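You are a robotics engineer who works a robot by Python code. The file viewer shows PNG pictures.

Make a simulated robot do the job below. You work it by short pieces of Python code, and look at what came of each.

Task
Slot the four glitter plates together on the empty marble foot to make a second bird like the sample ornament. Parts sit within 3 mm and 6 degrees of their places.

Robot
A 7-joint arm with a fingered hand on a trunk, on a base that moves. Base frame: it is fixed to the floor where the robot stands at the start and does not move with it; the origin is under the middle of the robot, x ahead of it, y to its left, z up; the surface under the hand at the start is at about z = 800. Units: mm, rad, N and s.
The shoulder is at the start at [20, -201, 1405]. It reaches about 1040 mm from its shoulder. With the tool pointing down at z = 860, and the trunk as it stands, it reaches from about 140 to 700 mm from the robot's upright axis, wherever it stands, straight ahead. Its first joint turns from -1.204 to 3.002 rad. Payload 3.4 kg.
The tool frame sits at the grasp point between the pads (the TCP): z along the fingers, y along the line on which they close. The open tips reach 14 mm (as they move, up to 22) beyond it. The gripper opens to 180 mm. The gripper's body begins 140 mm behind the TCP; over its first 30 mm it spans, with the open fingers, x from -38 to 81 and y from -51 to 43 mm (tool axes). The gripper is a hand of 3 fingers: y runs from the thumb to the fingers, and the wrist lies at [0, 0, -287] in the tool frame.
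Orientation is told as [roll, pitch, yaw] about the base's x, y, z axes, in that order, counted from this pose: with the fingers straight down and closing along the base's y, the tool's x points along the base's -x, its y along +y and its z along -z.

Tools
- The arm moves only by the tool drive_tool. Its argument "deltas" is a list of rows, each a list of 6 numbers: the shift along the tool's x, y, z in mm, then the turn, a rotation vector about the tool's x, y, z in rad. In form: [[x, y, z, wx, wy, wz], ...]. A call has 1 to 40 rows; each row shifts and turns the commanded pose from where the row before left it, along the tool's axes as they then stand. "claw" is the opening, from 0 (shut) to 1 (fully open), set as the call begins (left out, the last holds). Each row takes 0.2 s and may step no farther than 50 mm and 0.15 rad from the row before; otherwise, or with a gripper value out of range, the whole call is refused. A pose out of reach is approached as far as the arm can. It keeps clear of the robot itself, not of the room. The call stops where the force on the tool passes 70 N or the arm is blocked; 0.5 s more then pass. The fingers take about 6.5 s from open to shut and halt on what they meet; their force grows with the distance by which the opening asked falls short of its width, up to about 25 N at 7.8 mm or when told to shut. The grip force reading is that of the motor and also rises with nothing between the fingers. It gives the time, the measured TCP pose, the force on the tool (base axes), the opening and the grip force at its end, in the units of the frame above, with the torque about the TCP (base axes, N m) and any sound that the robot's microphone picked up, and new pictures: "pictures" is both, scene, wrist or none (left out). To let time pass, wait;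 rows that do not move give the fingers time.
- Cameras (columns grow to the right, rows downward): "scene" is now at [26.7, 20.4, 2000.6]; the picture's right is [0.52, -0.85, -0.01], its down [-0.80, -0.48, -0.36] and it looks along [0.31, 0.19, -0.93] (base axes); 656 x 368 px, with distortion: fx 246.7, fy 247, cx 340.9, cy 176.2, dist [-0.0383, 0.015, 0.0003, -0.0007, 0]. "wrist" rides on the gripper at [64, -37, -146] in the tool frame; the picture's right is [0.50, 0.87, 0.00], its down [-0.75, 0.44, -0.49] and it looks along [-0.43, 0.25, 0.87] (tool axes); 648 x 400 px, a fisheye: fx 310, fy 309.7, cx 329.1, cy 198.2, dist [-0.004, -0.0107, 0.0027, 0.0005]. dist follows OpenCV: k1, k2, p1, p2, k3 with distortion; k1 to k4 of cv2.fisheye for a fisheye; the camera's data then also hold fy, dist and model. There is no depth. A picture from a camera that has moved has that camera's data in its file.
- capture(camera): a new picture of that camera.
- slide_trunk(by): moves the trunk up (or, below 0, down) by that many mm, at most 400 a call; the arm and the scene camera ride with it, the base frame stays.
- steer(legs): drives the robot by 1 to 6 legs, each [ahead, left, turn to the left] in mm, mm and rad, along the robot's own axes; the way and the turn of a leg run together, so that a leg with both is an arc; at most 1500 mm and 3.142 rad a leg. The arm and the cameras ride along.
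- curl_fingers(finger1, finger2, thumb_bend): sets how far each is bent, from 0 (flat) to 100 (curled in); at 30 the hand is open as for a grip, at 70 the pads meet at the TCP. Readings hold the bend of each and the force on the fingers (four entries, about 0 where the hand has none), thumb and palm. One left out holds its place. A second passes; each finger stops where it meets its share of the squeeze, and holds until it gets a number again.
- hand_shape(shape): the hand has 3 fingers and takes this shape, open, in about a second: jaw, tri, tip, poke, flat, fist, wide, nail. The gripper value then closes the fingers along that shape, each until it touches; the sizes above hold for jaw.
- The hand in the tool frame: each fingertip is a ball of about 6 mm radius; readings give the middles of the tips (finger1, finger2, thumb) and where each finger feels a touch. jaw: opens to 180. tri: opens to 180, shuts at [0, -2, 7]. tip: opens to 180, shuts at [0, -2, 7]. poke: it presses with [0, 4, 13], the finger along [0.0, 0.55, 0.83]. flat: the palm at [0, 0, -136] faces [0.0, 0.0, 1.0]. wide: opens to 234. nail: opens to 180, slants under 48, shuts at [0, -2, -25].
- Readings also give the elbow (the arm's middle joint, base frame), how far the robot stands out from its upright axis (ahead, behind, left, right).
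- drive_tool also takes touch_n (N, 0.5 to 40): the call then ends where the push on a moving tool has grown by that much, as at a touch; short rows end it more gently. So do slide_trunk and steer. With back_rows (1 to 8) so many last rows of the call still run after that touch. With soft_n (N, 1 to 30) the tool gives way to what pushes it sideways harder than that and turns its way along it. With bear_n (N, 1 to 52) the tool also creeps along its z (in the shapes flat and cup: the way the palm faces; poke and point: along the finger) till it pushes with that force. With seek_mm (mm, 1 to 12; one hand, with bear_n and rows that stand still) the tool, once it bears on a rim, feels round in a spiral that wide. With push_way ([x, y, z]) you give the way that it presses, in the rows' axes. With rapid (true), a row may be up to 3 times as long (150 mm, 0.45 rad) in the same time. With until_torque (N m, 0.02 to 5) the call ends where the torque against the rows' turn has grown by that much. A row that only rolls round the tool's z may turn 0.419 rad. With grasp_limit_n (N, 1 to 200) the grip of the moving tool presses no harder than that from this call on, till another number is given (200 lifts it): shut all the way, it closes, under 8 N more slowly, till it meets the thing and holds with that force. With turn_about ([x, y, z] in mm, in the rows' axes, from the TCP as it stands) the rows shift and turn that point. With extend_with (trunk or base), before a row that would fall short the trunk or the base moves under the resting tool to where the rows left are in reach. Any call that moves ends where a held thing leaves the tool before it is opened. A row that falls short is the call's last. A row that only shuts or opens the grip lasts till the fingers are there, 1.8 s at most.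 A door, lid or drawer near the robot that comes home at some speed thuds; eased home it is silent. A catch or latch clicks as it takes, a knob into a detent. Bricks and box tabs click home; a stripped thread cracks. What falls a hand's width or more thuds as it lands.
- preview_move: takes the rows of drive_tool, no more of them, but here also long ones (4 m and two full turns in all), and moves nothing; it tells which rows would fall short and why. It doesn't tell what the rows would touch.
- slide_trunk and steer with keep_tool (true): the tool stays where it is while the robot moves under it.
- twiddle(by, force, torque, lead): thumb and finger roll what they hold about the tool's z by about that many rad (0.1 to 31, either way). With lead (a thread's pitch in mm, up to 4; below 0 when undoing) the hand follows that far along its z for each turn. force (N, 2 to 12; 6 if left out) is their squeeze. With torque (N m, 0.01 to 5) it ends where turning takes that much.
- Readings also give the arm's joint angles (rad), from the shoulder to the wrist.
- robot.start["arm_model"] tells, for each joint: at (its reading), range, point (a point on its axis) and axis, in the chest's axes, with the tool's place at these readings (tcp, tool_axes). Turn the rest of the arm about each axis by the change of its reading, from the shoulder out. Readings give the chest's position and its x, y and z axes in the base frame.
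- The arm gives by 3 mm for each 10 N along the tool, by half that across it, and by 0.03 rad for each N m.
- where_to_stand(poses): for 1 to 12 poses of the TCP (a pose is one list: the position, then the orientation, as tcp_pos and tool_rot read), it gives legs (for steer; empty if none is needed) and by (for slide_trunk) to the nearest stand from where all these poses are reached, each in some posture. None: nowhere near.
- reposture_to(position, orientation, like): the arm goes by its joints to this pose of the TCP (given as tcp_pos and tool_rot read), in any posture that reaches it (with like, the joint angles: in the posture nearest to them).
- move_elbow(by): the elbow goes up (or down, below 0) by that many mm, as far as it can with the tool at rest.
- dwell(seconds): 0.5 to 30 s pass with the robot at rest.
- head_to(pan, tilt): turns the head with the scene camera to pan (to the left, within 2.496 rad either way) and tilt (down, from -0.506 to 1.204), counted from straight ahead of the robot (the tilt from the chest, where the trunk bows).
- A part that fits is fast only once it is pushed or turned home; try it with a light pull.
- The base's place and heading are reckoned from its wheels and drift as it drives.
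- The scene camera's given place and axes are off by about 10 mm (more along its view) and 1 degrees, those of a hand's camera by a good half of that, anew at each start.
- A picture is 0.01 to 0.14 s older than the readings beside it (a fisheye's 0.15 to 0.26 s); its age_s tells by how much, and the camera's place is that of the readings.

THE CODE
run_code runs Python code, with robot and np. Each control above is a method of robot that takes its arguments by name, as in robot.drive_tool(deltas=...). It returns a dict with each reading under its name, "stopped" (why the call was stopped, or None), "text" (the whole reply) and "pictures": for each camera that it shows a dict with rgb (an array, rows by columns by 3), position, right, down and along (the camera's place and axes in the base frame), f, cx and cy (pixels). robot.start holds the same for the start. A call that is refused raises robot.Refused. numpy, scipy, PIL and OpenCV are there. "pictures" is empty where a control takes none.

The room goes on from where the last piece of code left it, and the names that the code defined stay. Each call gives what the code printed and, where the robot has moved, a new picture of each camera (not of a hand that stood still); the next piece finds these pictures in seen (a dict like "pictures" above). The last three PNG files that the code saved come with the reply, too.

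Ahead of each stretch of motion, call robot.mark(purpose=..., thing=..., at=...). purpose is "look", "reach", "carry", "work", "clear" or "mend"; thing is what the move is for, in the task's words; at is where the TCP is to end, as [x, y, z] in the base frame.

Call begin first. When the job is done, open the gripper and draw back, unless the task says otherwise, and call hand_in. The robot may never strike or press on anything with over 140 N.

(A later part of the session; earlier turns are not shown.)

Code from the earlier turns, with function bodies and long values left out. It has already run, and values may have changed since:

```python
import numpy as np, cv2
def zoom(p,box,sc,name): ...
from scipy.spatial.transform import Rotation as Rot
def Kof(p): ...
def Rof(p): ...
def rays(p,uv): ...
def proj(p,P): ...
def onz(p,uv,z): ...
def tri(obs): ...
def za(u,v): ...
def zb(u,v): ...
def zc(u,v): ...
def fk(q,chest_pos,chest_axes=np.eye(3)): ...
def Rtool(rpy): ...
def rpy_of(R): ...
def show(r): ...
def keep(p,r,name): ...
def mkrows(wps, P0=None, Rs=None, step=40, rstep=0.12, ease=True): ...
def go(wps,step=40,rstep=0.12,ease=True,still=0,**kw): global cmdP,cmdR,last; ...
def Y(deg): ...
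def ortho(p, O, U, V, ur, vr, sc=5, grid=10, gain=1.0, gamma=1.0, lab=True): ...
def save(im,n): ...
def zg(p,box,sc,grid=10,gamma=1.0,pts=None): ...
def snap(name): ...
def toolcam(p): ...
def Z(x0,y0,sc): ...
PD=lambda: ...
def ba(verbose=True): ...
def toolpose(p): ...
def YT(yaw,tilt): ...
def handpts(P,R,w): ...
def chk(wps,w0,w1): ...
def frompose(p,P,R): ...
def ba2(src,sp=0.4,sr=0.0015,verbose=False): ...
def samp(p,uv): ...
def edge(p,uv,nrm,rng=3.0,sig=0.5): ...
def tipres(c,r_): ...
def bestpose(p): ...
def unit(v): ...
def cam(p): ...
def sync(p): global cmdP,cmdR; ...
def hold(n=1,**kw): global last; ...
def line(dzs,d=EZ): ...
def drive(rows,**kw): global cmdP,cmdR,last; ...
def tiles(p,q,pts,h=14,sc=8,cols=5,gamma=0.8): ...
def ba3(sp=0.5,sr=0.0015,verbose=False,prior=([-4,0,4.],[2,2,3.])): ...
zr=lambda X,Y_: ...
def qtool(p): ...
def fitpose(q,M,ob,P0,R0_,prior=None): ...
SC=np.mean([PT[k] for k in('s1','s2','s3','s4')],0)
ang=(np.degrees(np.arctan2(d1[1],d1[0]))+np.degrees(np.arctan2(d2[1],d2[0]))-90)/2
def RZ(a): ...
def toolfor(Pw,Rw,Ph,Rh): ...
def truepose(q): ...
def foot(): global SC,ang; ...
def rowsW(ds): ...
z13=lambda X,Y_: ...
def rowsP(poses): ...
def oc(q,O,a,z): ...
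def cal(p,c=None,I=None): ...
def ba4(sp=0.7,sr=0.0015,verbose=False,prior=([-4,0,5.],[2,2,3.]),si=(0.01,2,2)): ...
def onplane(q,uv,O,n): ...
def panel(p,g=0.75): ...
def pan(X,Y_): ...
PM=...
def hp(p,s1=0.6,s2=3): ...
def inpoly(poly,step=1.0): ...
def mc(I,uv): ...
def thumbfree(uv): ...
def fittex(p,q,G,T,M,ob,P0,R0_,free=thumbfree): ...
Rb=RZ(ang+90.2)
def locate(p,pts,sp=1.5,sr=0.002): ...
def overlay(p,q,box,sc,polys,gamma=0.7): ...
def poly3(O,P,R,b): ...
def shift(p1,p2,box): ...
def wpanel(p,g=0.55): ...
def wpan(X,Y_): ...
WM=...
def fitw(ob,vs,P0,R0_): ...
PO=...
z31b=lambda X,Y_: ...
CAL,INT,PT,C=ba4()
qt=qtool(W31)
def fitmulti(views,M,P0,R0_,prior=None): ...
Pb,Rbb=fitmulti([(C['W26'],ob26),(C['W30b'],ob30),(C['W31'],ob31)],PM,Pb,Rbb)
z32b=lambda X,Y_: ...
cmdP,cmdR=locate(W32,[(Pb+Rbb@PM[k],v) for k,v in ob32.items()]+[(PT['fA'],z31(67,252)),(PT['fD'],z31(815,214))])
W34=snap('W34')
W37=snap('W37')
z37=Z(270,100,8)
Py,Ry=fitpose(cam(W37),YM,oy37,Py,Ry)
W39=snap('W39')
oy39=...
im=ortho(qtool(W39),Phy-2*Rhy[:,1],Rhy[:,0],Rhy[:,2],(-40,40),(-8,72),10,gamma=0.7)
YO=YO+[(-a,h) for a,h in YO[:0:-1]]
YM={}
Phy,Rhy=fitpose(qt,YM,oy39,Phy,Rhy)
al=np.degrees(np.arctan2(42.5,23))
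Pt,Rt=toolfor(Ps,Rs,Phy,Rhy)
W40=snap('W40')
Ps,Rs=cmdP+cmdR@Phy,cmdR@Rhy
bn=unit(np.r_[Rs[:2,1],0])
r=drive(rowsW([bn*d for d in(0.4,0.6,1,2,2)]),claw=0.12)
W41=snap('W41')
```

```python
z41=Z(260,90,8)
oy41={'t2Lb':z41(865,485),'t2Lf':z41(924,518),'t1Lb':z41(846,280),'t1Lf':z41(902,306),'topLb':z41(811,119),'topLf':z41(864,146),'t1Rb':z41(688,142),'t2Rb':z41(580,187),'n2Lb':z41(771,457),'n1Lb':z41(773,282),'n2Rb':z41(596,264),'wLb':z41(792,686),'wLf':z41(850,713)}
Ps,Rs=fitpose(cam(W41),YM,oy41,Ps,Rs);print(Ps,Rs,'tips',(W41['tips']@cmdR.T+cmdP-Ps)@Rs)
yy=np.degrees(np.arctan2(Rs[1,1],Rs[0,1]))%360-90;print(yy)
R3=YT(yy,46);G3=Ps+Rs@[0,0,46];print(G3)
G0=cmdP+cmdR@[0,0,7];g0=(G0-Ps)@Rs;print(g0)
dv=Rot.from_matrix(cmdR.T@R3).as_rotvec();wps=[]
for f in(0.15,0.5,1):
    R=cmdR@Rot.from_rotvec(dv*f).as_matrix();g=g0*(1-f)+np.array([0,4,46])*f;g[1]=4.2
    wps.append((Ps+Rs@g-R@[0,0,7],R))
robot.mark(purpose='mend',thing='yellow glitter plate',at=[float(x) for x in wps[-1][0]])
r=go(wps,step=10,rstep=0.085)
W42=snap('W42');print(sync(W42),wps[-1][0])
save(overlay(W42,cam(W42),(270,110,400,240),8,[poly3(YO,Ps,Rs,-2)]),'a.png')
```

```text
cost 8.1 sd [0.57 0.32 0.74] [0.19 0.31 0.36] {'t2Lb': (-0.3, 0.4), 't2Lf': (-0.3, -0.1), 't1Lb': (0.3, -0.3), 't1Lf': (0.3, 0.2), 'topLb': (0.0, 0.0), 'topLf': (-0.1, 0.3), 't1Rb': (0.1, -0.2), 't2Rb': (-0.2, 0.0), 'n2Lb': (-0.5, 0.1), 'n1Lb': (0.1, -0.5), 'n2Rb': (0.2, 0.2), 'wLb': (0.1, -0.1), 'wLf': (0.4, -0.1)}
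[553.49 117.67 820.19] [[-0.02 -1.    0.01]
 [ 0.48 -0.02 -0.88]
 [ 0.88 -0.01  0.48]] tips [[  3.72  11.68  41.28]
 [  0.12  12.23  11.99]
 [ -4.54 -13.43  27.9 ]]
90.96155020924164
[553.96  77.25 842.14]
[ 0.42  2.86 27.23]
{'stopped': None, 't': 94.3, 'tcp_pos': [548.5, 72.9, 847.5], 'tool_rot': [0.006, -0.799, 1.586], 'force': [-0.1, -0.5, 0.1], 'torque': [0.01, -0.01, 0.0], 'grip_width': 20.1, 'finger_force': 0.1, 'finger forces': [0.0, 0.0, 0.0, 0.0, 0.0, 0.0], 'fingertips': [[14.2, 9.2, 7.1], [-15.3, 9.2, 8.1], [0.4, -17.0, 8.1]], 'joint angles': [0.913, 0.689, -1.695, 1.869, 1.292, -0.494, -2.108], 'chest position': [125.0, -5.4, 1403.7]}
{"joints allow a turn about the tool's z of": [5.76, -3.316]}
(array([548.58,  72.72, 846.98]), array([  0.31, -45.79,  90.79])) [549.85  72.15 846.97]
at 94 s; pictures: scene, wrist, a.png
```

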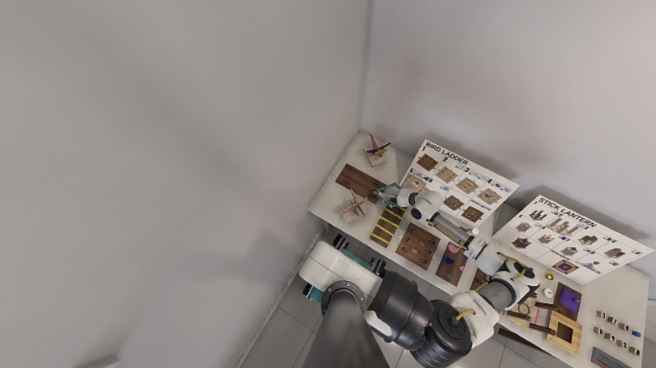

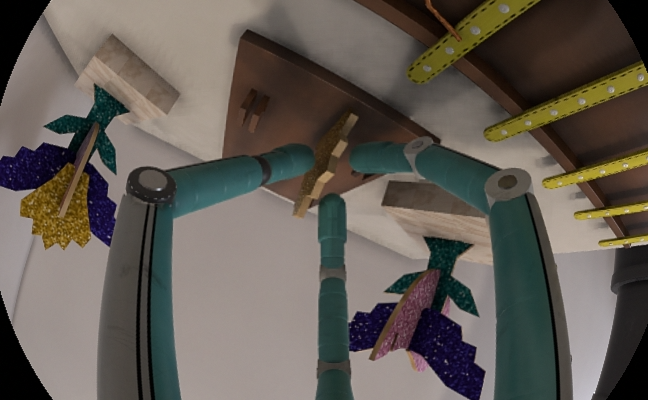

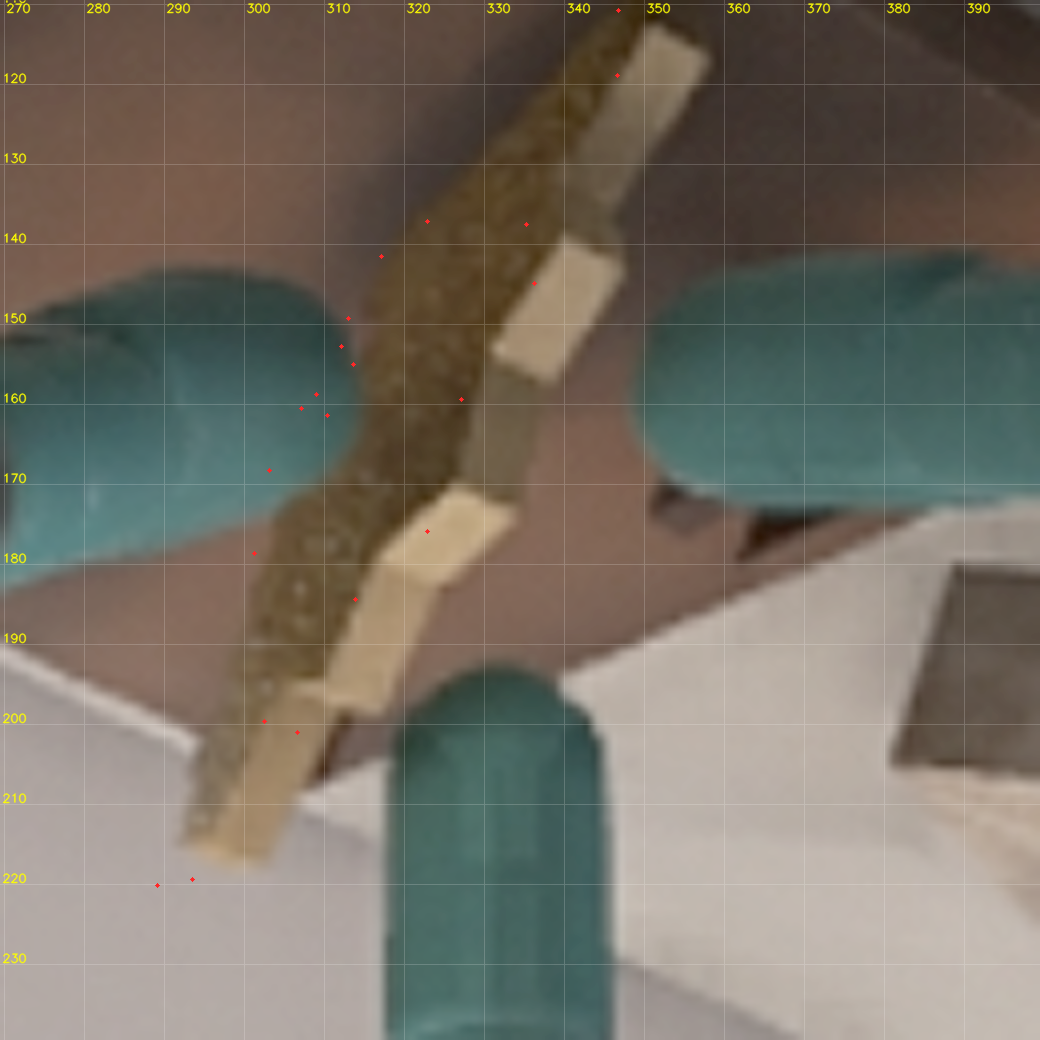

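```python
z42=Z(270,110,8)
oy42={'t2Rb':z42(653,22),'t2Rf':z42(712,57),'t1Rb':z42(568,232),'t1Rf':z42(626,268),'n1Rb':z42(491,352),'n1Rf':z42(551,385),'topLb':z42(458,484),'topLf':z42(519,516),'n1Lb':z42(382,558),'n1Lf':z42(442,588),'t1Lb':z42(323,684),'t1Lf':z42(382,716),'t2Lf':z42(268,870),'t2Lb':z42(212,843),'wLb':z42(177,846)}
Ps,Rs=fitpose(cam(W42),YM,oy42,Ps,Rs);print(Ps,Rs,'tips',(W42['tips']@cmdR.T+cmdP-Ps)@Rs)
Pg=Ps+Rs@[0,0,47]-cmdR@[0,0.3,7];print(Pg-cmdP)
assert np.linalg.norm(Pg-cmdP)<8
r=go([(Pg,cmdR)],step=3,ease=False)
r=robot.curl_fingers(finger1=67.5,finger2=67.5,thumb_bend=72);last=r;show(r);print(r['bend'])
W43=snap('W43');print(sync(W43))
save(overlay(W43,cam(W43),(270,110,400,240),8,[poly3(YO,Ps,Rs,-2)]),'a.png')
```

```text
cost 8.0 sd [0.41 0.41 0.25] [0.3  0.26 0.35] {'t2Rb': (0.0, 0.3), 't2Rf': (-0.2, -0.0), 't1Rb': (0.0, 0.2), 't1Rf': (0.3, -0.2), 'n1Rb': (0.1, 0.0), 'n1Rf': (0.1, -0.2), 'topLb': (-0.2, 0.0), 'topLf': (0.1, 0.1), 'n1Lb': (-0.0, -0.3), 'n1Lf': (-0.1, -0.4), 't1Lb': (-0.2, 0.7), 't1Lf': (-0.0, 0.3), 't2Lf': (0.1, -0.3), 't2Lb': (0.0, -0.2), 'wLb': (-0.0, 0.3)}
[553.51 113.48 817.92] [[-0.01 -1.    0.02]
 [ 0.48 -0.02 -0.87]
 [ 0.87 -0.    0.49]] tips [[ -9.84  14.98  46.52]
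 [ 18.37  14.86  37.82]
 [  3.1  -11.28  41.92]]
[ 6.12 -5.35 -1.37]
Traceback (most recent call last):
  File "code81", line 6, in <module>
    assert np.linalg.norm(Pg-cmdP)<8
           ^^^^^^^^^^^^^^^^^^^^^^^^^
AssertionError
at 94 s; pictures: none, as the robot has not moved
```

```python
r=go([(Pg+[-0.6,0,0],cmdR)],step=3,ease=False)
r=robot.curl_fingers(finger1=67.5,finger2=67.5,thumb_bend=72);last=r;show(r);print(r['bend'])
W43=snap('W43');print(sync(W43))
save(overlay(W43,cam(W43),(270,110,400,240),8,[poly3(YO,Ps,Rs,-2)]),'a.png')
```

```text
{'stopped': None, 't': 95.2, 'tcp_pos': [555.1, 66.7, 844.5], 'tool_rot': [0.006, -0.801, 1.584], 'force': [0.0, -0.4, 0.1], 'torque': [0.01, -0.01, 0.01], 'grip_width': 20.1, 'finger_force': 0.1, 'finger forces': [0.1, 0.0, 0.0, 0.0, 0.0, 0.1], 'fingertips': [[14.2, 9.2, 7.1], [-15.3, 9.2, 8.1], [0.4, -17.0, 8.1]], 'joint angles': [0.922, 0.691, -1.695, 1.854, 1.335, -0.492, -2.149], 'chest position': [125.1, -5.5, 1403.7]}
{"joints allow a turn about the tool's z of": [5.934, -3.142]}
{'stopped': None, 't': 96.6, 'tcp_pos': [555.2, 66.7, 844.5], 'tool_rot': [0.006, -0.801, 1.584], 'force': [-1.1, -0.4, 0.1], 'torque': [-0.02, -0.02, 0.0], 'grip_width': 1.9, 'finger_force': 6.0, 'finger forces': [3.1, 3.2, 0.1, 0.1, 6.3, 0.0], 'fingertips': [[11.5, 7.6, 8.3], [-12.1, 8.2, 7.4], [-0.2, -4.3, 6.0]], 'joint angles': [0.922, 0.691, -1.695, 1.854, 1.333, -0.494, -2.147], 'chest position': [125.1, -5.5, 1403.7]}
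{'mean force': [-0.25, 0.1, -0.08], 'touch': [[11.7, 3.2, 7.3], [-12.4, 2.5, 6.3], [-0.4, -1.2, 6.7]]}
[67.0, 67.0, 71.0]
(array([553.96,  67.27, 845.33]), array([  0.4 , -45.88,  90.73]))
at 97 s; pictures: scene, wrist, a.png
```

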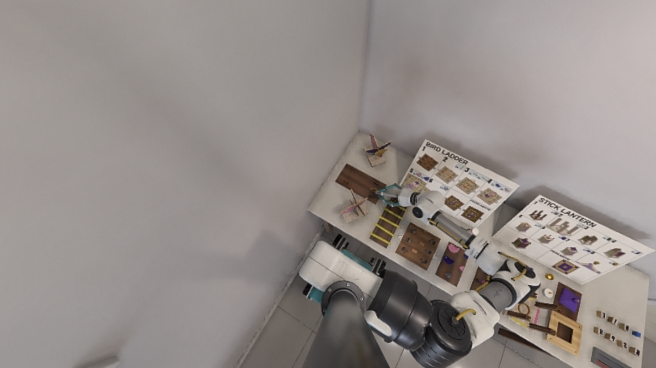

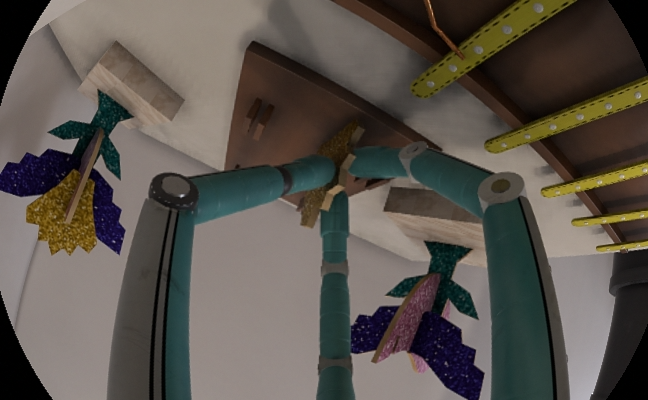

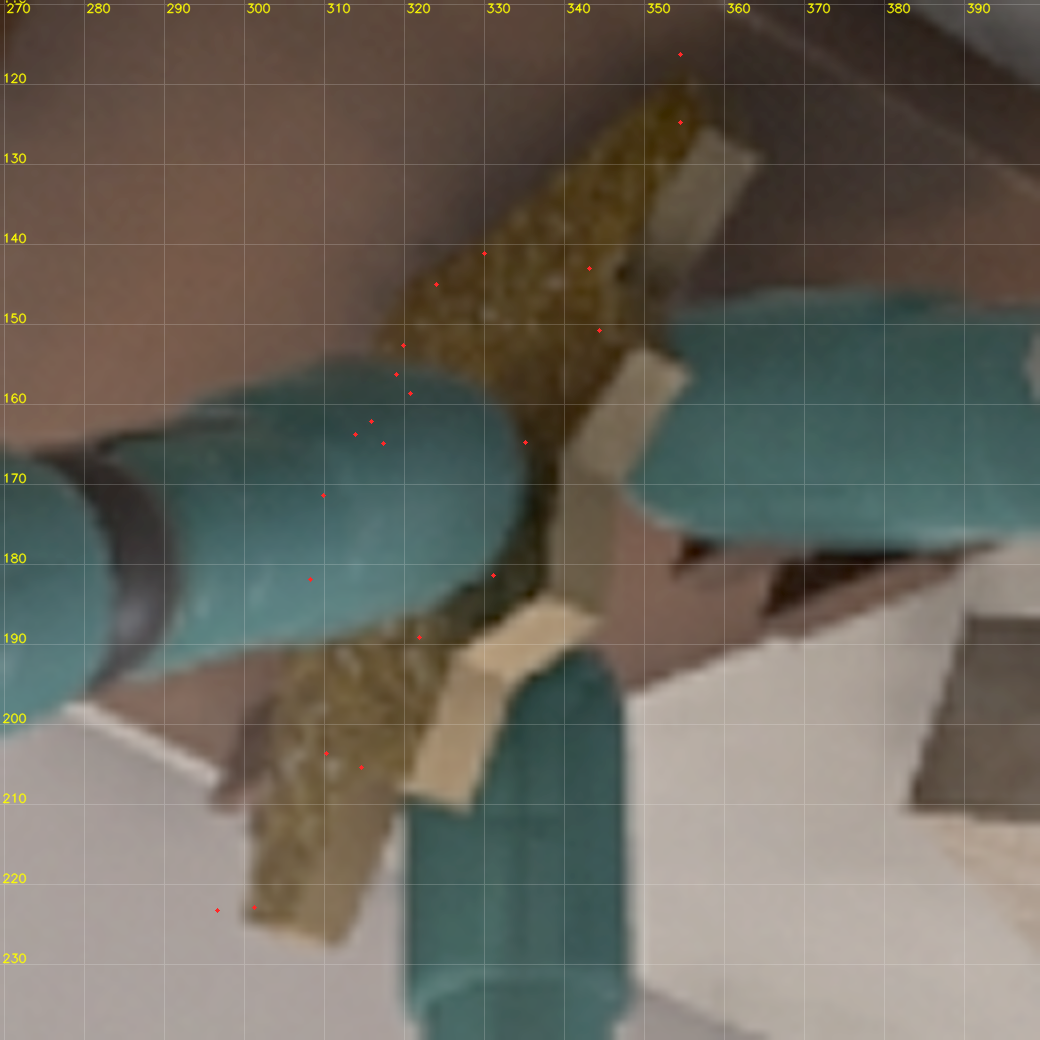

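```python
oy43={'t2Rb':z42(708,126),'t2Rf':z42(765,157),'t1Rb':z42(638,345),'t1Rf':z42(694,376),'topLb':z42(547,595),'topLf':z42(604,623),'n1Lb':z42(452,658),'n1Lf':z42(513,688),'t1Lb':z42(402,788),'t1Lf':z42(466,817),'t2Lf':z42(343,951),'wLb':z42(240,919)}
Phy,Rhy=fitpose(qt,YM,oy43,cmdR.T@(Ps-cmdP),cmdR.T@Rs);print(Phy,Rhy,(W43['tips']-Phy)@Rhy)
z34=Z(130,0,4)
ob34={'tailb':z34(464,311),'tailf':z34(488,306),'tsAf':z34(537,382),'tsBf':z34(541,400),'beakb':z34(670,951),'beakf':z34(690,948),'eyef':z34(649,835)}
def bprior(P,R): return np.r_[(P-[SC[0],SC[1],871.5])/[0.8,0.8,1.0],Rot.from_matrix(Rb.T@R).as_rotvec()/0.03]
P_,R_=locate(W34,[(PT['fA'],z34(443,304)),(PT['fD'],z34(759,254))]);q34=cal(frompose(W34,P_,R_))
Pb,Rbb=fitpose(q34,PM,ob34,Pb,Rbb,prior=bprior);print(Pb,np.degrees(Rot.from_matrix(Rb.T@Rbb).as_rotvec()))
tm=Pb+Rbb@[-47.1,0,56];Ryy=Rbb@RZ(-90)
Pt,Rt=toolfor(tm+Ryy@[0,0,12],Ryy,Phy,Rhy);print(Pt,np.degrees(rpy_of(Rt)))
dv=Rot.from_matrix(cmdR.T@Rt).as_rotvec();RI=lambda f:cmdR@Rot.from_rotvec(dv*f).as_matrix()
wps=[(cmdP+[0,0,18],cmdR),([545,75,950],RI(0.4)),([505,92,1012],RI(0.8)),(Pt+[10,-5,12],Rt),(Pt,Rt)]
print(robot.preview_move(deltas=mkrows(wps+[(Pt-[0,0,45],Rt)]))['text'])
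robot.mark(purpose='carry',thing='yellow glitter plate',at=[float(x) for x in Pt])
r=go(wps,step=18,rstep=0.11)
W44=snap('W44');print(sync(W44))
save(overlay(W44,qtool(W44),(270,105,400,235),8,[poly3(YO,Phy,Rhy,-2)]),'a.png')
save(overlay(W44,cam(W44),(270,60,480,230),6,[poly3(PO,Pb,Rbb,2),[PT[k] for k in('fA','fB','fC','fD')]]),'b.png')
```

```text
cost 14.4 sd [0.42 0.48 0.36] [0.48 0.38 0.18] {'t2Rb': (0.0, 0.1), 't2Rf': (-0.3, -0.0), 't1Rb': (0.2, -0.0), 't1Rf': (0.4, -0.2), 'topLb': (-0.5, 0.4), 'topLf': (-0.1, 0.4), 'n1Lb': (0.6, -0.3), 'n1Lf': (0.1, -0.8), 't1Lb': (0.2, 0.2), 't1Lf': (-0.5, -0.3), 't2Lf': (-0.1, -0.2), 'wLb': (-0.1, 0.7)}
[-11.26  -2.98  50.13] [[-0.97  0.    0.26]
 [ 0.02  1.    0.08]
 [-0.26  0.08 -0.96]] [[-11.05   7.19  46.97]
 [ 12.     7.69  41.82]
 [  0.59  -4.87  45.25]]
shift [-0.47  0.48 -1.27] [0.01 0.02 0.08] res [ 0.5  0.6 -0.4 -0.6]
cost 11.9 sd [0.44 0.5  0.77] [0.46 0.48 0.15] {'tailb': (0.3, 0.4), 'tailf': (-0.1, 0.2), 'tsAf': (-0.3, -1.3), 'tsBf': (0.1, -0.3), 'beakb': (0.5, -0.0), 'beakf': (-0.2, 0.1), 'eyef': (-0.2, 0.2)}
[415.49 132.03 870.4 ] [-0.06 -1.69  2.32]
[461.33 108.13 988.36] [ 6.36 14.8  60.8 ]
every row is in reach
fingertips at the last pose, as now bent (base frame): [[448.0, 101.0, 940.0], [459.0, 121.0, 935.0], [465.0, 104.0, 937.0]]
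{'stopped': None, 't': 100.1, 'tcp_pos': [463.7, 106.8, 988.8], 'tool_rot': [0.111, 0.258, 1.066], 'force': [0.2, -0.2, 0.6], 'torque': [0.0, -0.01, -0.02], 'grip_width': 1.8, 'finger_force': 6.5, 'finger forces': [3.4, 3.4, 0.1, 0.0, 6.8, 0.0], 'fingertips': [[10.4, 7.7, 7.6], [-11.4, 6.9, 7.3], [-0.2, -4.3, 6.0]], 'joint angles': [1.325, 0.103, -1.679, 1.899, 1.55, -1.639, -0.801], 'chest position': [125.6, -2.9, 1405.0]}
{'touch': [[10.5, 2.9, 6.3], [-11.6, 3.9, 7.3], [0.2, -1.5, 7.0]], "joints allow a turn about the tool's z of": [3.84, -2.094]}
(array([462.12, 107.77, 988.38]), array([ 6.37, 14.78, 61.06]))
at 100 s; pictures: scene, wrist, a.png, b.png
```

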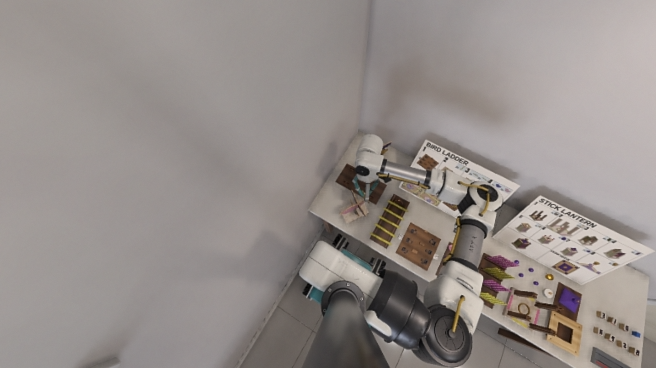

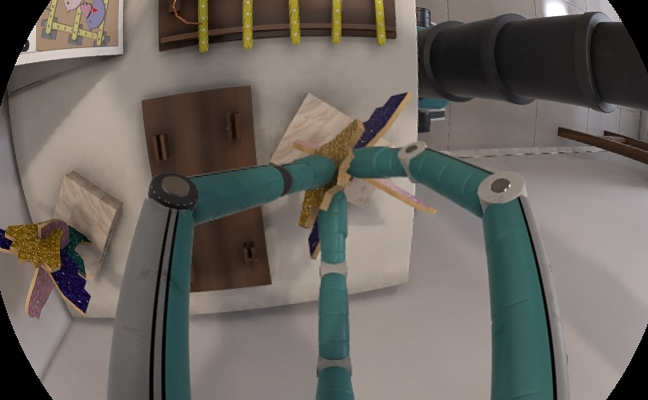

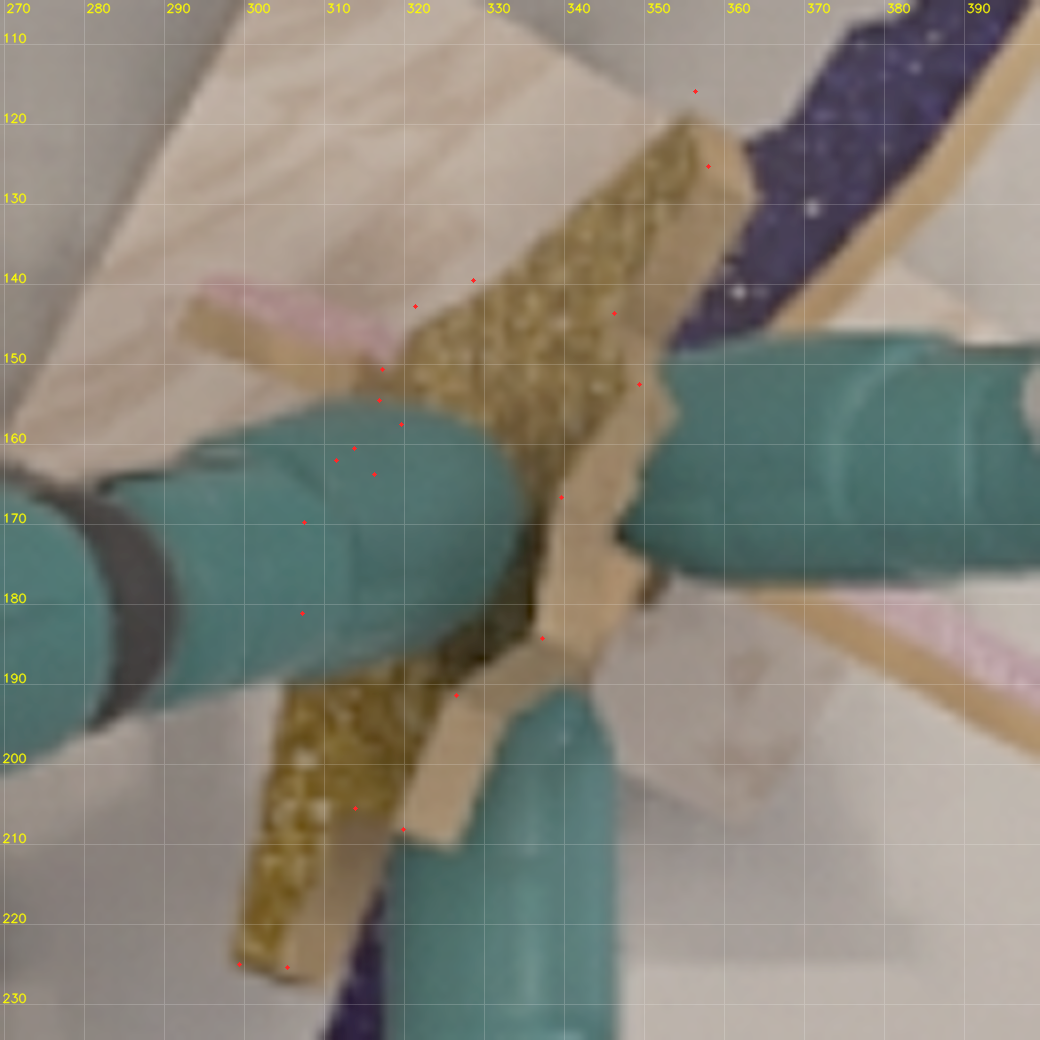

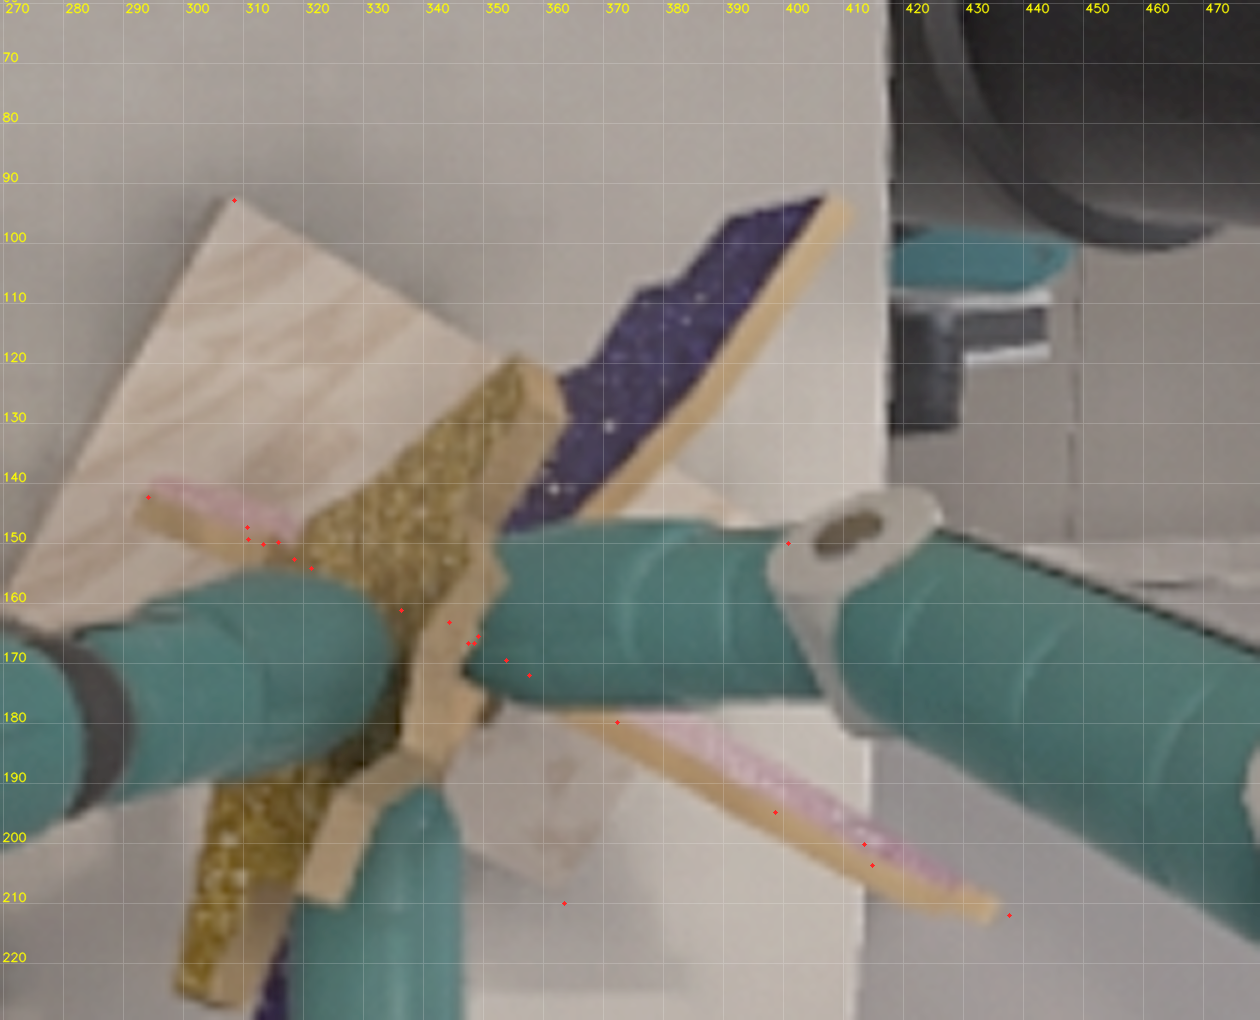

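```python
z44=Z(270,105,8)
oy44={'wRb':z44(688,112),'wRf':z44(742,141),'t2Rf':z44(762,200),'t1Rf':z44(682,411),'topLb':z44(534,636),'topLf':z44(597,664),'n1Lf':z44(506,720),'t1Lb':z44(398,828),'t1Lf':z44(457,857),'wLb':z44(228,964),'t2Lf':z44(328,989),'boRb':z44(417,327)}
Phy,Rhy=fitpose(qt,YM,oy44,Phy,Rhy);print(Phy,Rhy,(W44['tips']-Phy)@Rhy)
z44b=Z(270,60,6)
ob44={'tailf':z44b(147,491),'tailb':z44b(131,522),'beakf':z44b(1004,902),'beakb':z44b(991,925)}
cmdP,cmdR=locate(W44,[(PT['fD'],z44b(231,196)),(PT['fB'],z44b(556,890))]);q44=cal(frompose(W44,cmdP,cmdR))
Pb,Rbb=fitmulti([(q44,ob44),(q34,ob34)],PM,Pb,Rbb,prior=bprior);print(Pb,np.degrees(Rot.from_matrix(Rb.T@Rbb).as_rotvec()))
Pb,Rbb=fitmulti([(q44,ob44)],PM,Pb,Rbb,prior=bprior);print(Pb,np.degrees(Rot.from_matrix(Rb.T@Rbb).as_rotvec()))
tm=Pb+Rbb@[-47.1,0,56];Ryy=Rbb@RZ(-90)
Pw,Rw=cmdP+cmdR@Phy,cmdR@Rhy
print('rel rot',np.degrees(Rot.from_matrix(Ryy.T@Rw).as_rotvec()),'mouth off',Ryy.T@(Pw-tm))
av=dict(W44);av['rgb']=np.mean([robot.capture(camera='wrist')['pictures']['wrist']['rgb'] for _ in range(4)],0).astype(np.uint8)
save(overlay(av,q44,(285,110,370,170),15,[poly3(YO,Pw,Rw,-2),poly3(PO[:8],Pb,Rbb,2)],gamma=1.1),'a.png')
```

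```text
cost 25.7 sd [0.24 0.22 0.44] [0.21 0.19 0.2 ] {'wRb': (0.5, -0.6), 'wRf': (0.1, -0.6), 't2Rf': (-0.6, 1.1), 't1Rf': (0.9, 0.9), 'topLb': (0.1, -0.2), 'topLf': (-0.4, -0.0), 'n1Lf': (-0.0, 0.2), 't1Lb': (-0.3, -0.2), 't1Lf': (-0.6, -0.6), 'wLb': (0.3, 0.3), 't2Lf': (0.5, 0.0), 'boRb': (-0.4, 0.1)}
[-13.46  -2.04  51.53] [[-0.96 -0.01  0.28]
 [ 0.01  1.    0.06]
 [-0.28  0.06 -0.96]] [[-10.63   6.68  49.36]
 [ 10.39   6.14  43.53]
 [ -0.07  -5.26  47.18]]
shift [-0.03  0.89  3.74] [0.04 0.02 0.02] res [-0.2 -0.2  0.3  0.3]
cost 22.1 [-0.2 -0.7 -0.3 -0.6 -0.8 -0.1 -0.8 -0.2  0.1  0.9 -0.3  0.7 -0.3 -0.8  0.   0.1  0.7  0.5 -0.   0.6 -0.1  0.7 -0.1 -0.1 -0.3  0.1 -0.4  0.5]
[415.09 131.97 870.69] [ 0.25 -1.74  2.41]
cost 1.6 [ 0.  -0.1  0.   0.1 -0.   0.  -0.  -0.  -0.  -0.   0.1  0.  -0.3  0.5]
[415.13 132.11 871.77] [ 0.09 -1.63  2.61]
rel rot [ 0.92 -1.44 -1.07] mouth off [ 2.35  0.33 12.54]
at 100 s; pictures: a.png
```

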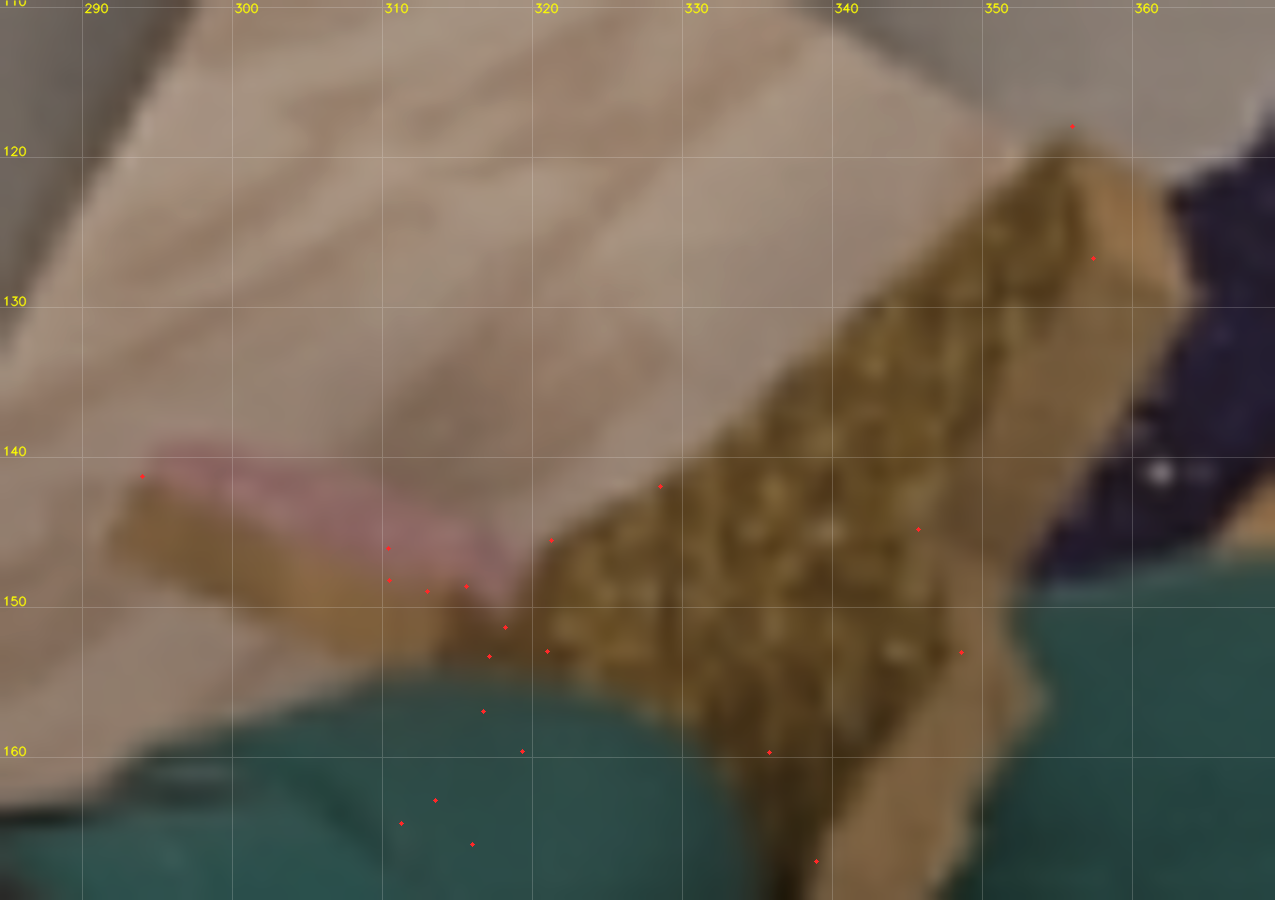

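```python
tm=Pb+Rbb@[-46.5,0,56];Ryy=Rb@Rot.from_rotvec(np.radians([0,-1.2,1.8])).as_matrix()@RZ(-90)
Pt,Rt=toolfor(tm+Ryy@[0,0,1.5],Ryy,Phy,Rhy)
r=go([(Pt,Rt)],step=4,rstep=0.04,ease=False)
W45=snap('W45');print(bestpose(W45)[0],Pt)
save(overlay(W45,qtool(W45),(270,80,450,230),7,[poly3(YO,Phy,Rhy,-2)],gamma=0.9),'a.png')
```

```text
{'stopped': None, 't': 101.2, 'tcp_pos': [458.5, 107.4, 978.5], 'tool_rot': [0.088, 0.282, 1.057], 'force': [0.0, -0.1, 0.5], 'torque': [0.01, -0.02, 0.04], 'grip_width': 1.8, 'finger_force': 7.0, 'finger forces': [3.4, 3.4, 0.0, 0.0, 6.7, 0.1], 'fingertips': [[10.4, 7.7, 7.6], [-11.4, 6.9, 7.3], [-0.2, -4.3, 6.0]], 'joint angles': [1.314, 0.077, -1.705, 1.876, 1.536, -1.649, -0.785], 'chest position': [125.6, -3.0, 1405.0]}
{'touch': [[11.0, 2.9, 6.7], [-12.0, 2.3, 6.7], [-0.5, -0.6, 7.6]], "joints allow a turn about the tool's z of": [3.84, -2.094]}
[458.87 108.09 977.4 ] [459.96 108.61 981.15]
at 101 s; pictures: scene, wrist, a.png
```

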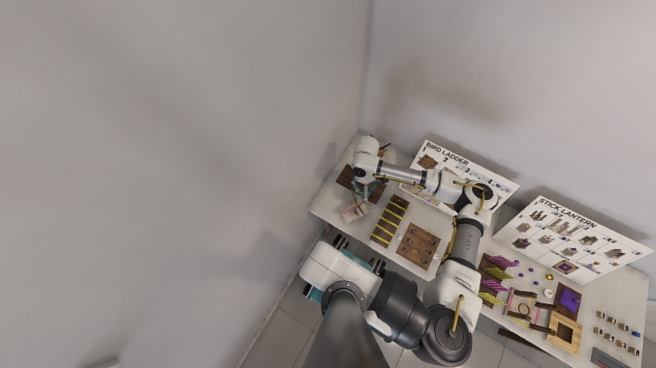

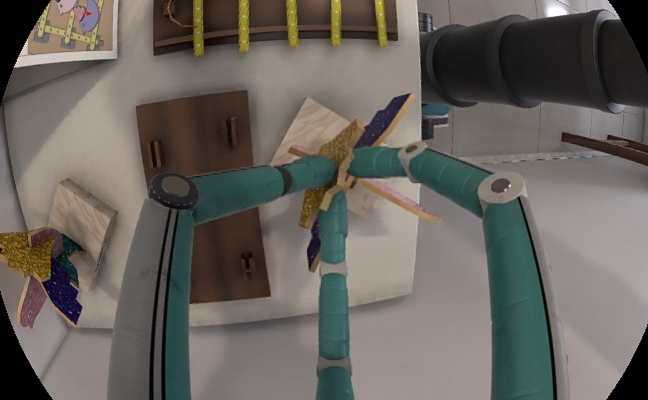

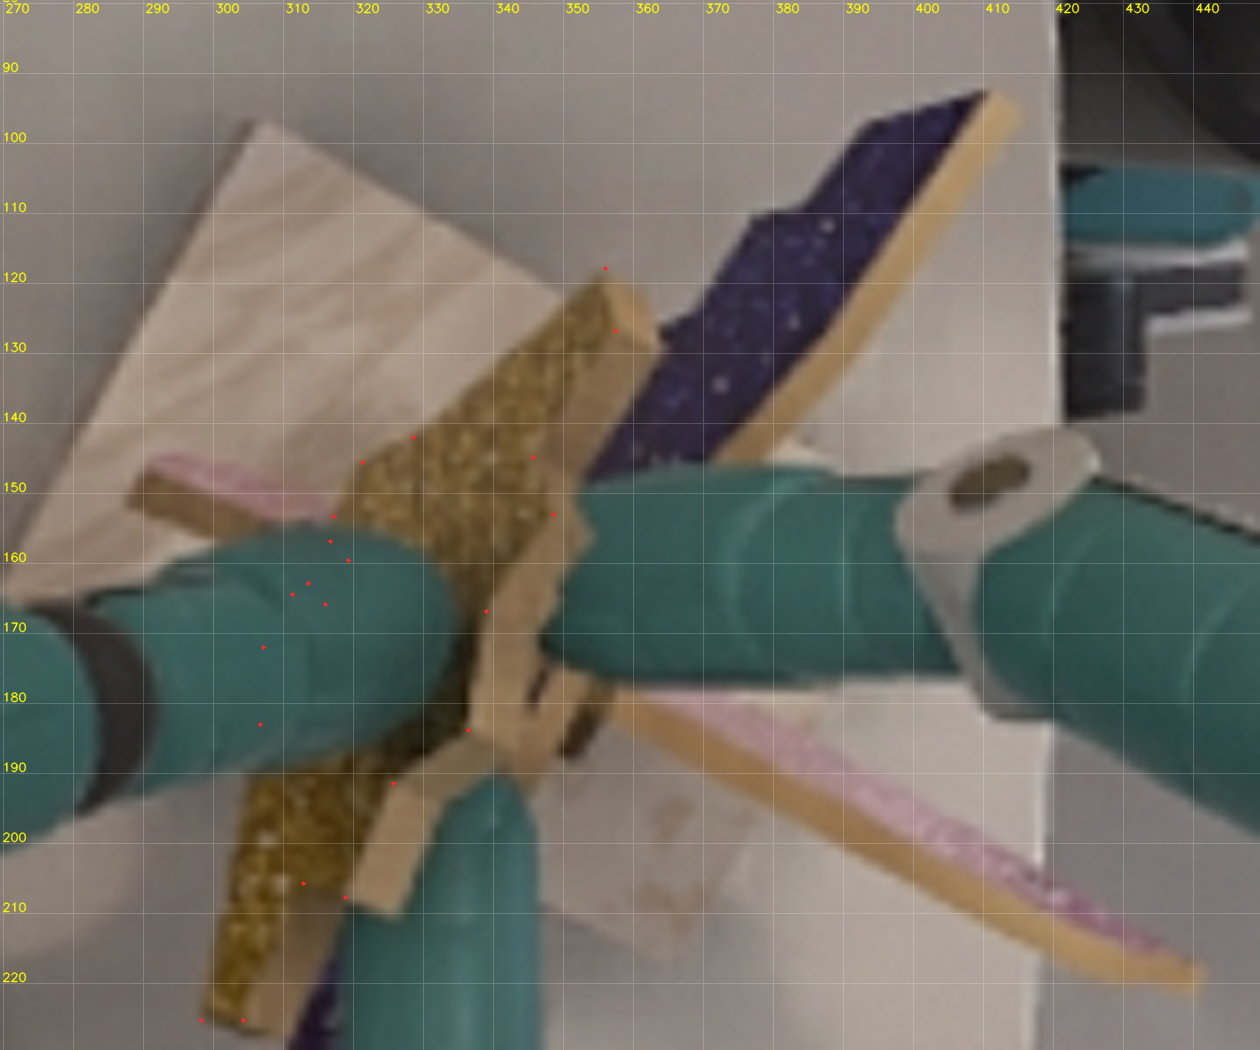

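```python
z45=Z(270,80,7)
ob45={'tailf':z45(142,469),'tailb':z45(123,504),'beakf':z45(1211,966),'beakb':z45(1196,997)}
cmdP,cmdR=locate(W45,[(Pb+Rbb@PM[k],v) for k,v in ob45.items()]+[(PT['fD'],z45(263,119)),(PT['fB'],z45(665,964))],sp=2.5)
Pw,Rw=cmdP+cmdR@Phy,cmdR@Rhy
off=Ryy.T@(Pw-tm);print('rel rot',np.degrees(Rot.from_matrix(Ryy.T@Rw).as_rotvec()),'mouth off',off)
assert np.abs(off[:2]).max()<2.5
corr=-Ryy@np.r_[off[:2],0];dn=-Ryy[:,2]
robot.mark(purpose='work',thing='yellow glitter plate',at=[float(x) for x in cmdP+corr+dn*30])
r=drive(rowsW([corr+dn]+[dn*3]*8+[dn*2]*6),touch_n=3)
W46=snap('W46'); print(bestpose(W46)[0])
save(overlay(W46,qtool(W46),(260,75,480,255),6,[poly3(YO,Phy,Rhy,-2)],gamma=0.9),'a.png')
```

```text
shift [-1.25  1.33  1.99] [ 0.01 -0.01 -0.06] res [ 0.1 -0.5  0.1  0.2 -0.1  0.5 -0.2  0.  -0.4 -0.   0.3 -0.1]
rel rot [-0.07 -0.01 -0.48] mouth off [-0.46  2.34 -0.31]
{'stopped': "stopped in row 14: the force on the tool changed by as much as was asked; the commanded pose now lies on the row's line, as far along as the tool got", 't': 104.5, 'tcp_pos': [462.0, 106.9, 948.9], 'tool_rot': [0.086, 0.282, 1.057], 'force': [-0.1, 0.1, 0.5], 'torque': [0.01, 0.0, -0.02], 'grip_width': 2.5, 'finger_force': 4.8, 'finger forces': [2.4, 2.5, 0.0, 0.1, 5.2, 0.0], 'fingertips': [[11.5, 8.3, 7.1], [-11.2, 7.9, 7.3], [0.7, -3.9, 7.1]], 'joint angles': [1.288, 0.07, -1.752, 1.84, 1.496, -1.607, -0.81], 'chest position': [125.0, -3.2, 1405.2]}
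{'touch': [[11.6, 4.0, 7.8], [-10.8, 3.8, 8.1], [-0.1, 0.3, 7.5]], "joints allow a turn about the tool's z of": [3.84, -2.094], 'stopped in row 14': "the force on the tool changed by as much as was asked; the commanded pose now lies on the row's line, as far along as the tool got"}
[460.97 107.83 948.86]
at 104 s; pictures: scene, wrist, a.png
```

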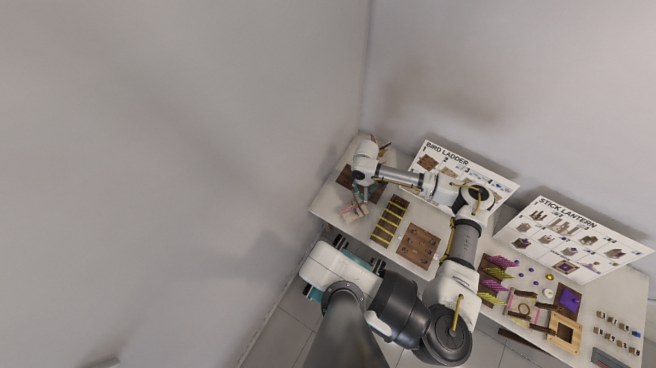

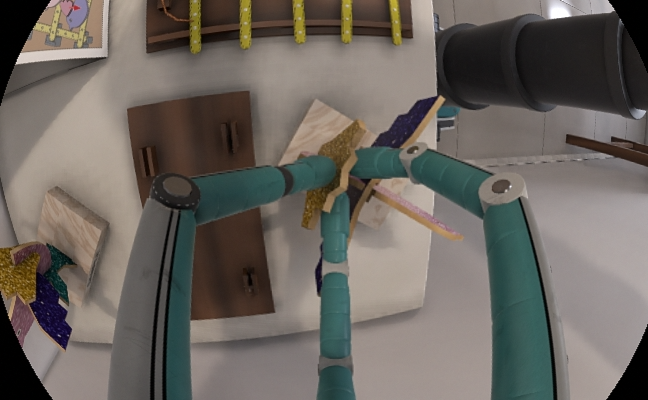

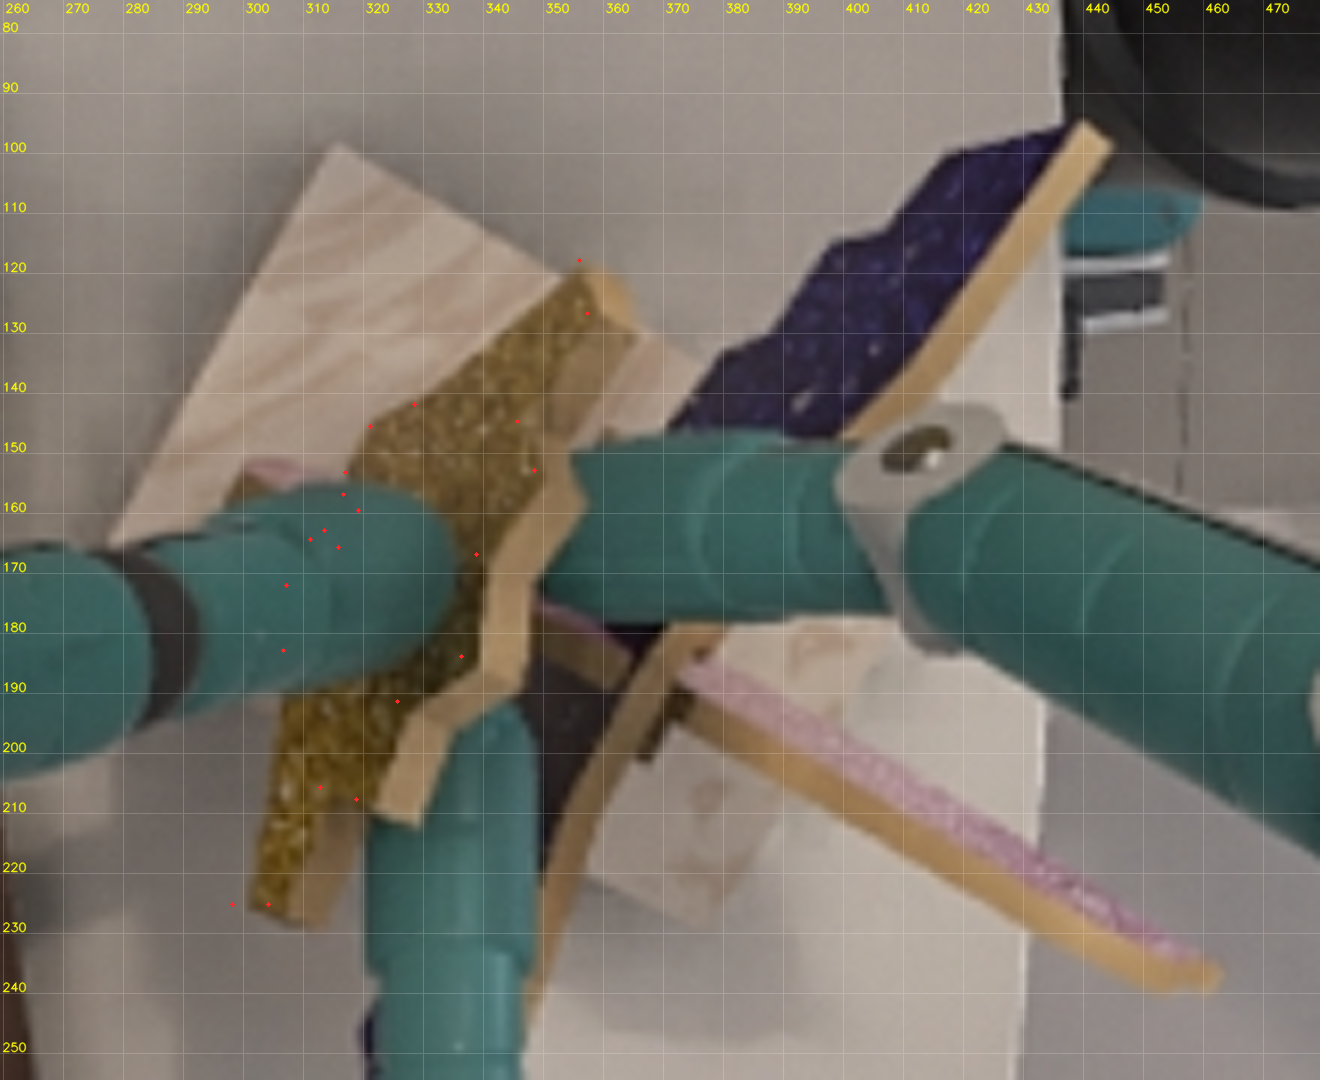

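```python
z46=Z(260,75,6)
cmdP,cmdR=locate(W46,[(PT['fD'],z46(337,140)),(PT['fB'],z46(704,928))],sp=2.5);q46=cal(frompose(W46,cmdP,cmdR))
ob46={'tailf':z46(239,472),'beakf':z46(1227,966),'beakb':z46(1213,995)}
Rb=RZ(ang+90);O0=np.r_[SC[:2],0]
Pb,Rbb=fitmulti([(q46,ob46)],PM,Pb,Rbb,prior=bprior);print('body',Rb.T@(Pb-O0),np.degrees(Rot.from_matrix(Rb.T@Rbb).as_rotvec()))
ow46={'Rb':z46(1083,118),'Rf':z46(1116,144),'R1':z46(947,152),'R2':z46(884,230),'R3':z46(830,242),'R4':z46(770,332),'R5':z46(722,351)}
Pw1,Rw1=Pb+Rbb@[-16,0,72],Rbb@RZ(-90)
Pwi,Rwi=fitmulti([(q46,ow46)],WM,Pw1,Rw1,prior=lambda P,R:np.r_[(P+R@[0,0,-37.5]-Pb-Rbb@[-16,0,34.6])/[0.5,0.5,3],Rot.from_matrix(R@Rw1.T).as_rotvec()/0.04]);print('wings',Rb.T@(Pwi-O0),np.degrees(Rot.from_matrix(Rb.T@Rwi@RZ(90)).as_rotvec()))
oy46={'wRb':z46(583,262),'t2Rf':z46(640,337),'t1Rf':z46(590,503),'topLb':z46(479,667),'topLf':z46(527,691),'n1Lf':z46(455,729),'t1Lb':z46(372,809),'t1Lf':z46(417,829),'wLb':z46(246,908),'t2Lf':z46(324,931),'boRb':z46(371,427)}
Phy2,Rhy2=fitpose(qt,YM,oy46,Phy,Rhy);print('tail',Rb.T@(cmdP+cmdR@Phy2-O0),np.degrees(Rot.from_matrix(Rb.T@cmdR@Rhy2@RZ(90)).as_rotvec()))
save(np.hstack([zg(W37,(5,130,130,250),6,gamma=0.8),zg(W44,(0,205,110,325),6,gamma=0.8)]),'a.png')
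```

```text
shift [-0.1  -0.31 -0.04] [0.01 0.01 0.08] res [-0.2  0.1  0.3 -0.1]
cost 2.6 [ 0.   0.   0.1  0.3 -0.2 -0.3  0.1  0.   0.1  0.  -0.6  0.3]
body [ -0.12  -0.09 871.74] [ 0.2  -3.07  1.65]
cost 4.2 [ 0.2  0.2 -0.3 -0.1 -0.2 -0.1 -0.1 -0.   0.2 -0.2  0.5 -0.1 -0.2  0.3  0.1 -0.1  0.3 -0.1 -0.4 -0.3]
wings [-18.51  -0.36 945.23] [-0.32 -0.61 -0.26]
cost 12.3 sd [0.24 0.21 0.4 ] [0.21 0.22 0.18] {'wRb': (0.6, 0.1), 't2Rf': (-0.3, 0.6), 't1Rf': (0.2, -0.3), 'topLb': (0.0, -0.0), 'topLf': (-0.6, -0.5), 'n1Lf': (-0.1, 0.1), 't1Lb': (0.3, 0.2), 't1Lf': (-0.1, -0.1), 'wLb': (-0.0, 0.8), 't2Lf': (0.2, -0.1), 'boRb': (-0.1, -0.5)}
tail [-49.56  -1.75 896.44] [0.2  0.21 2.36]
at 104 s; pictures: a.png
```

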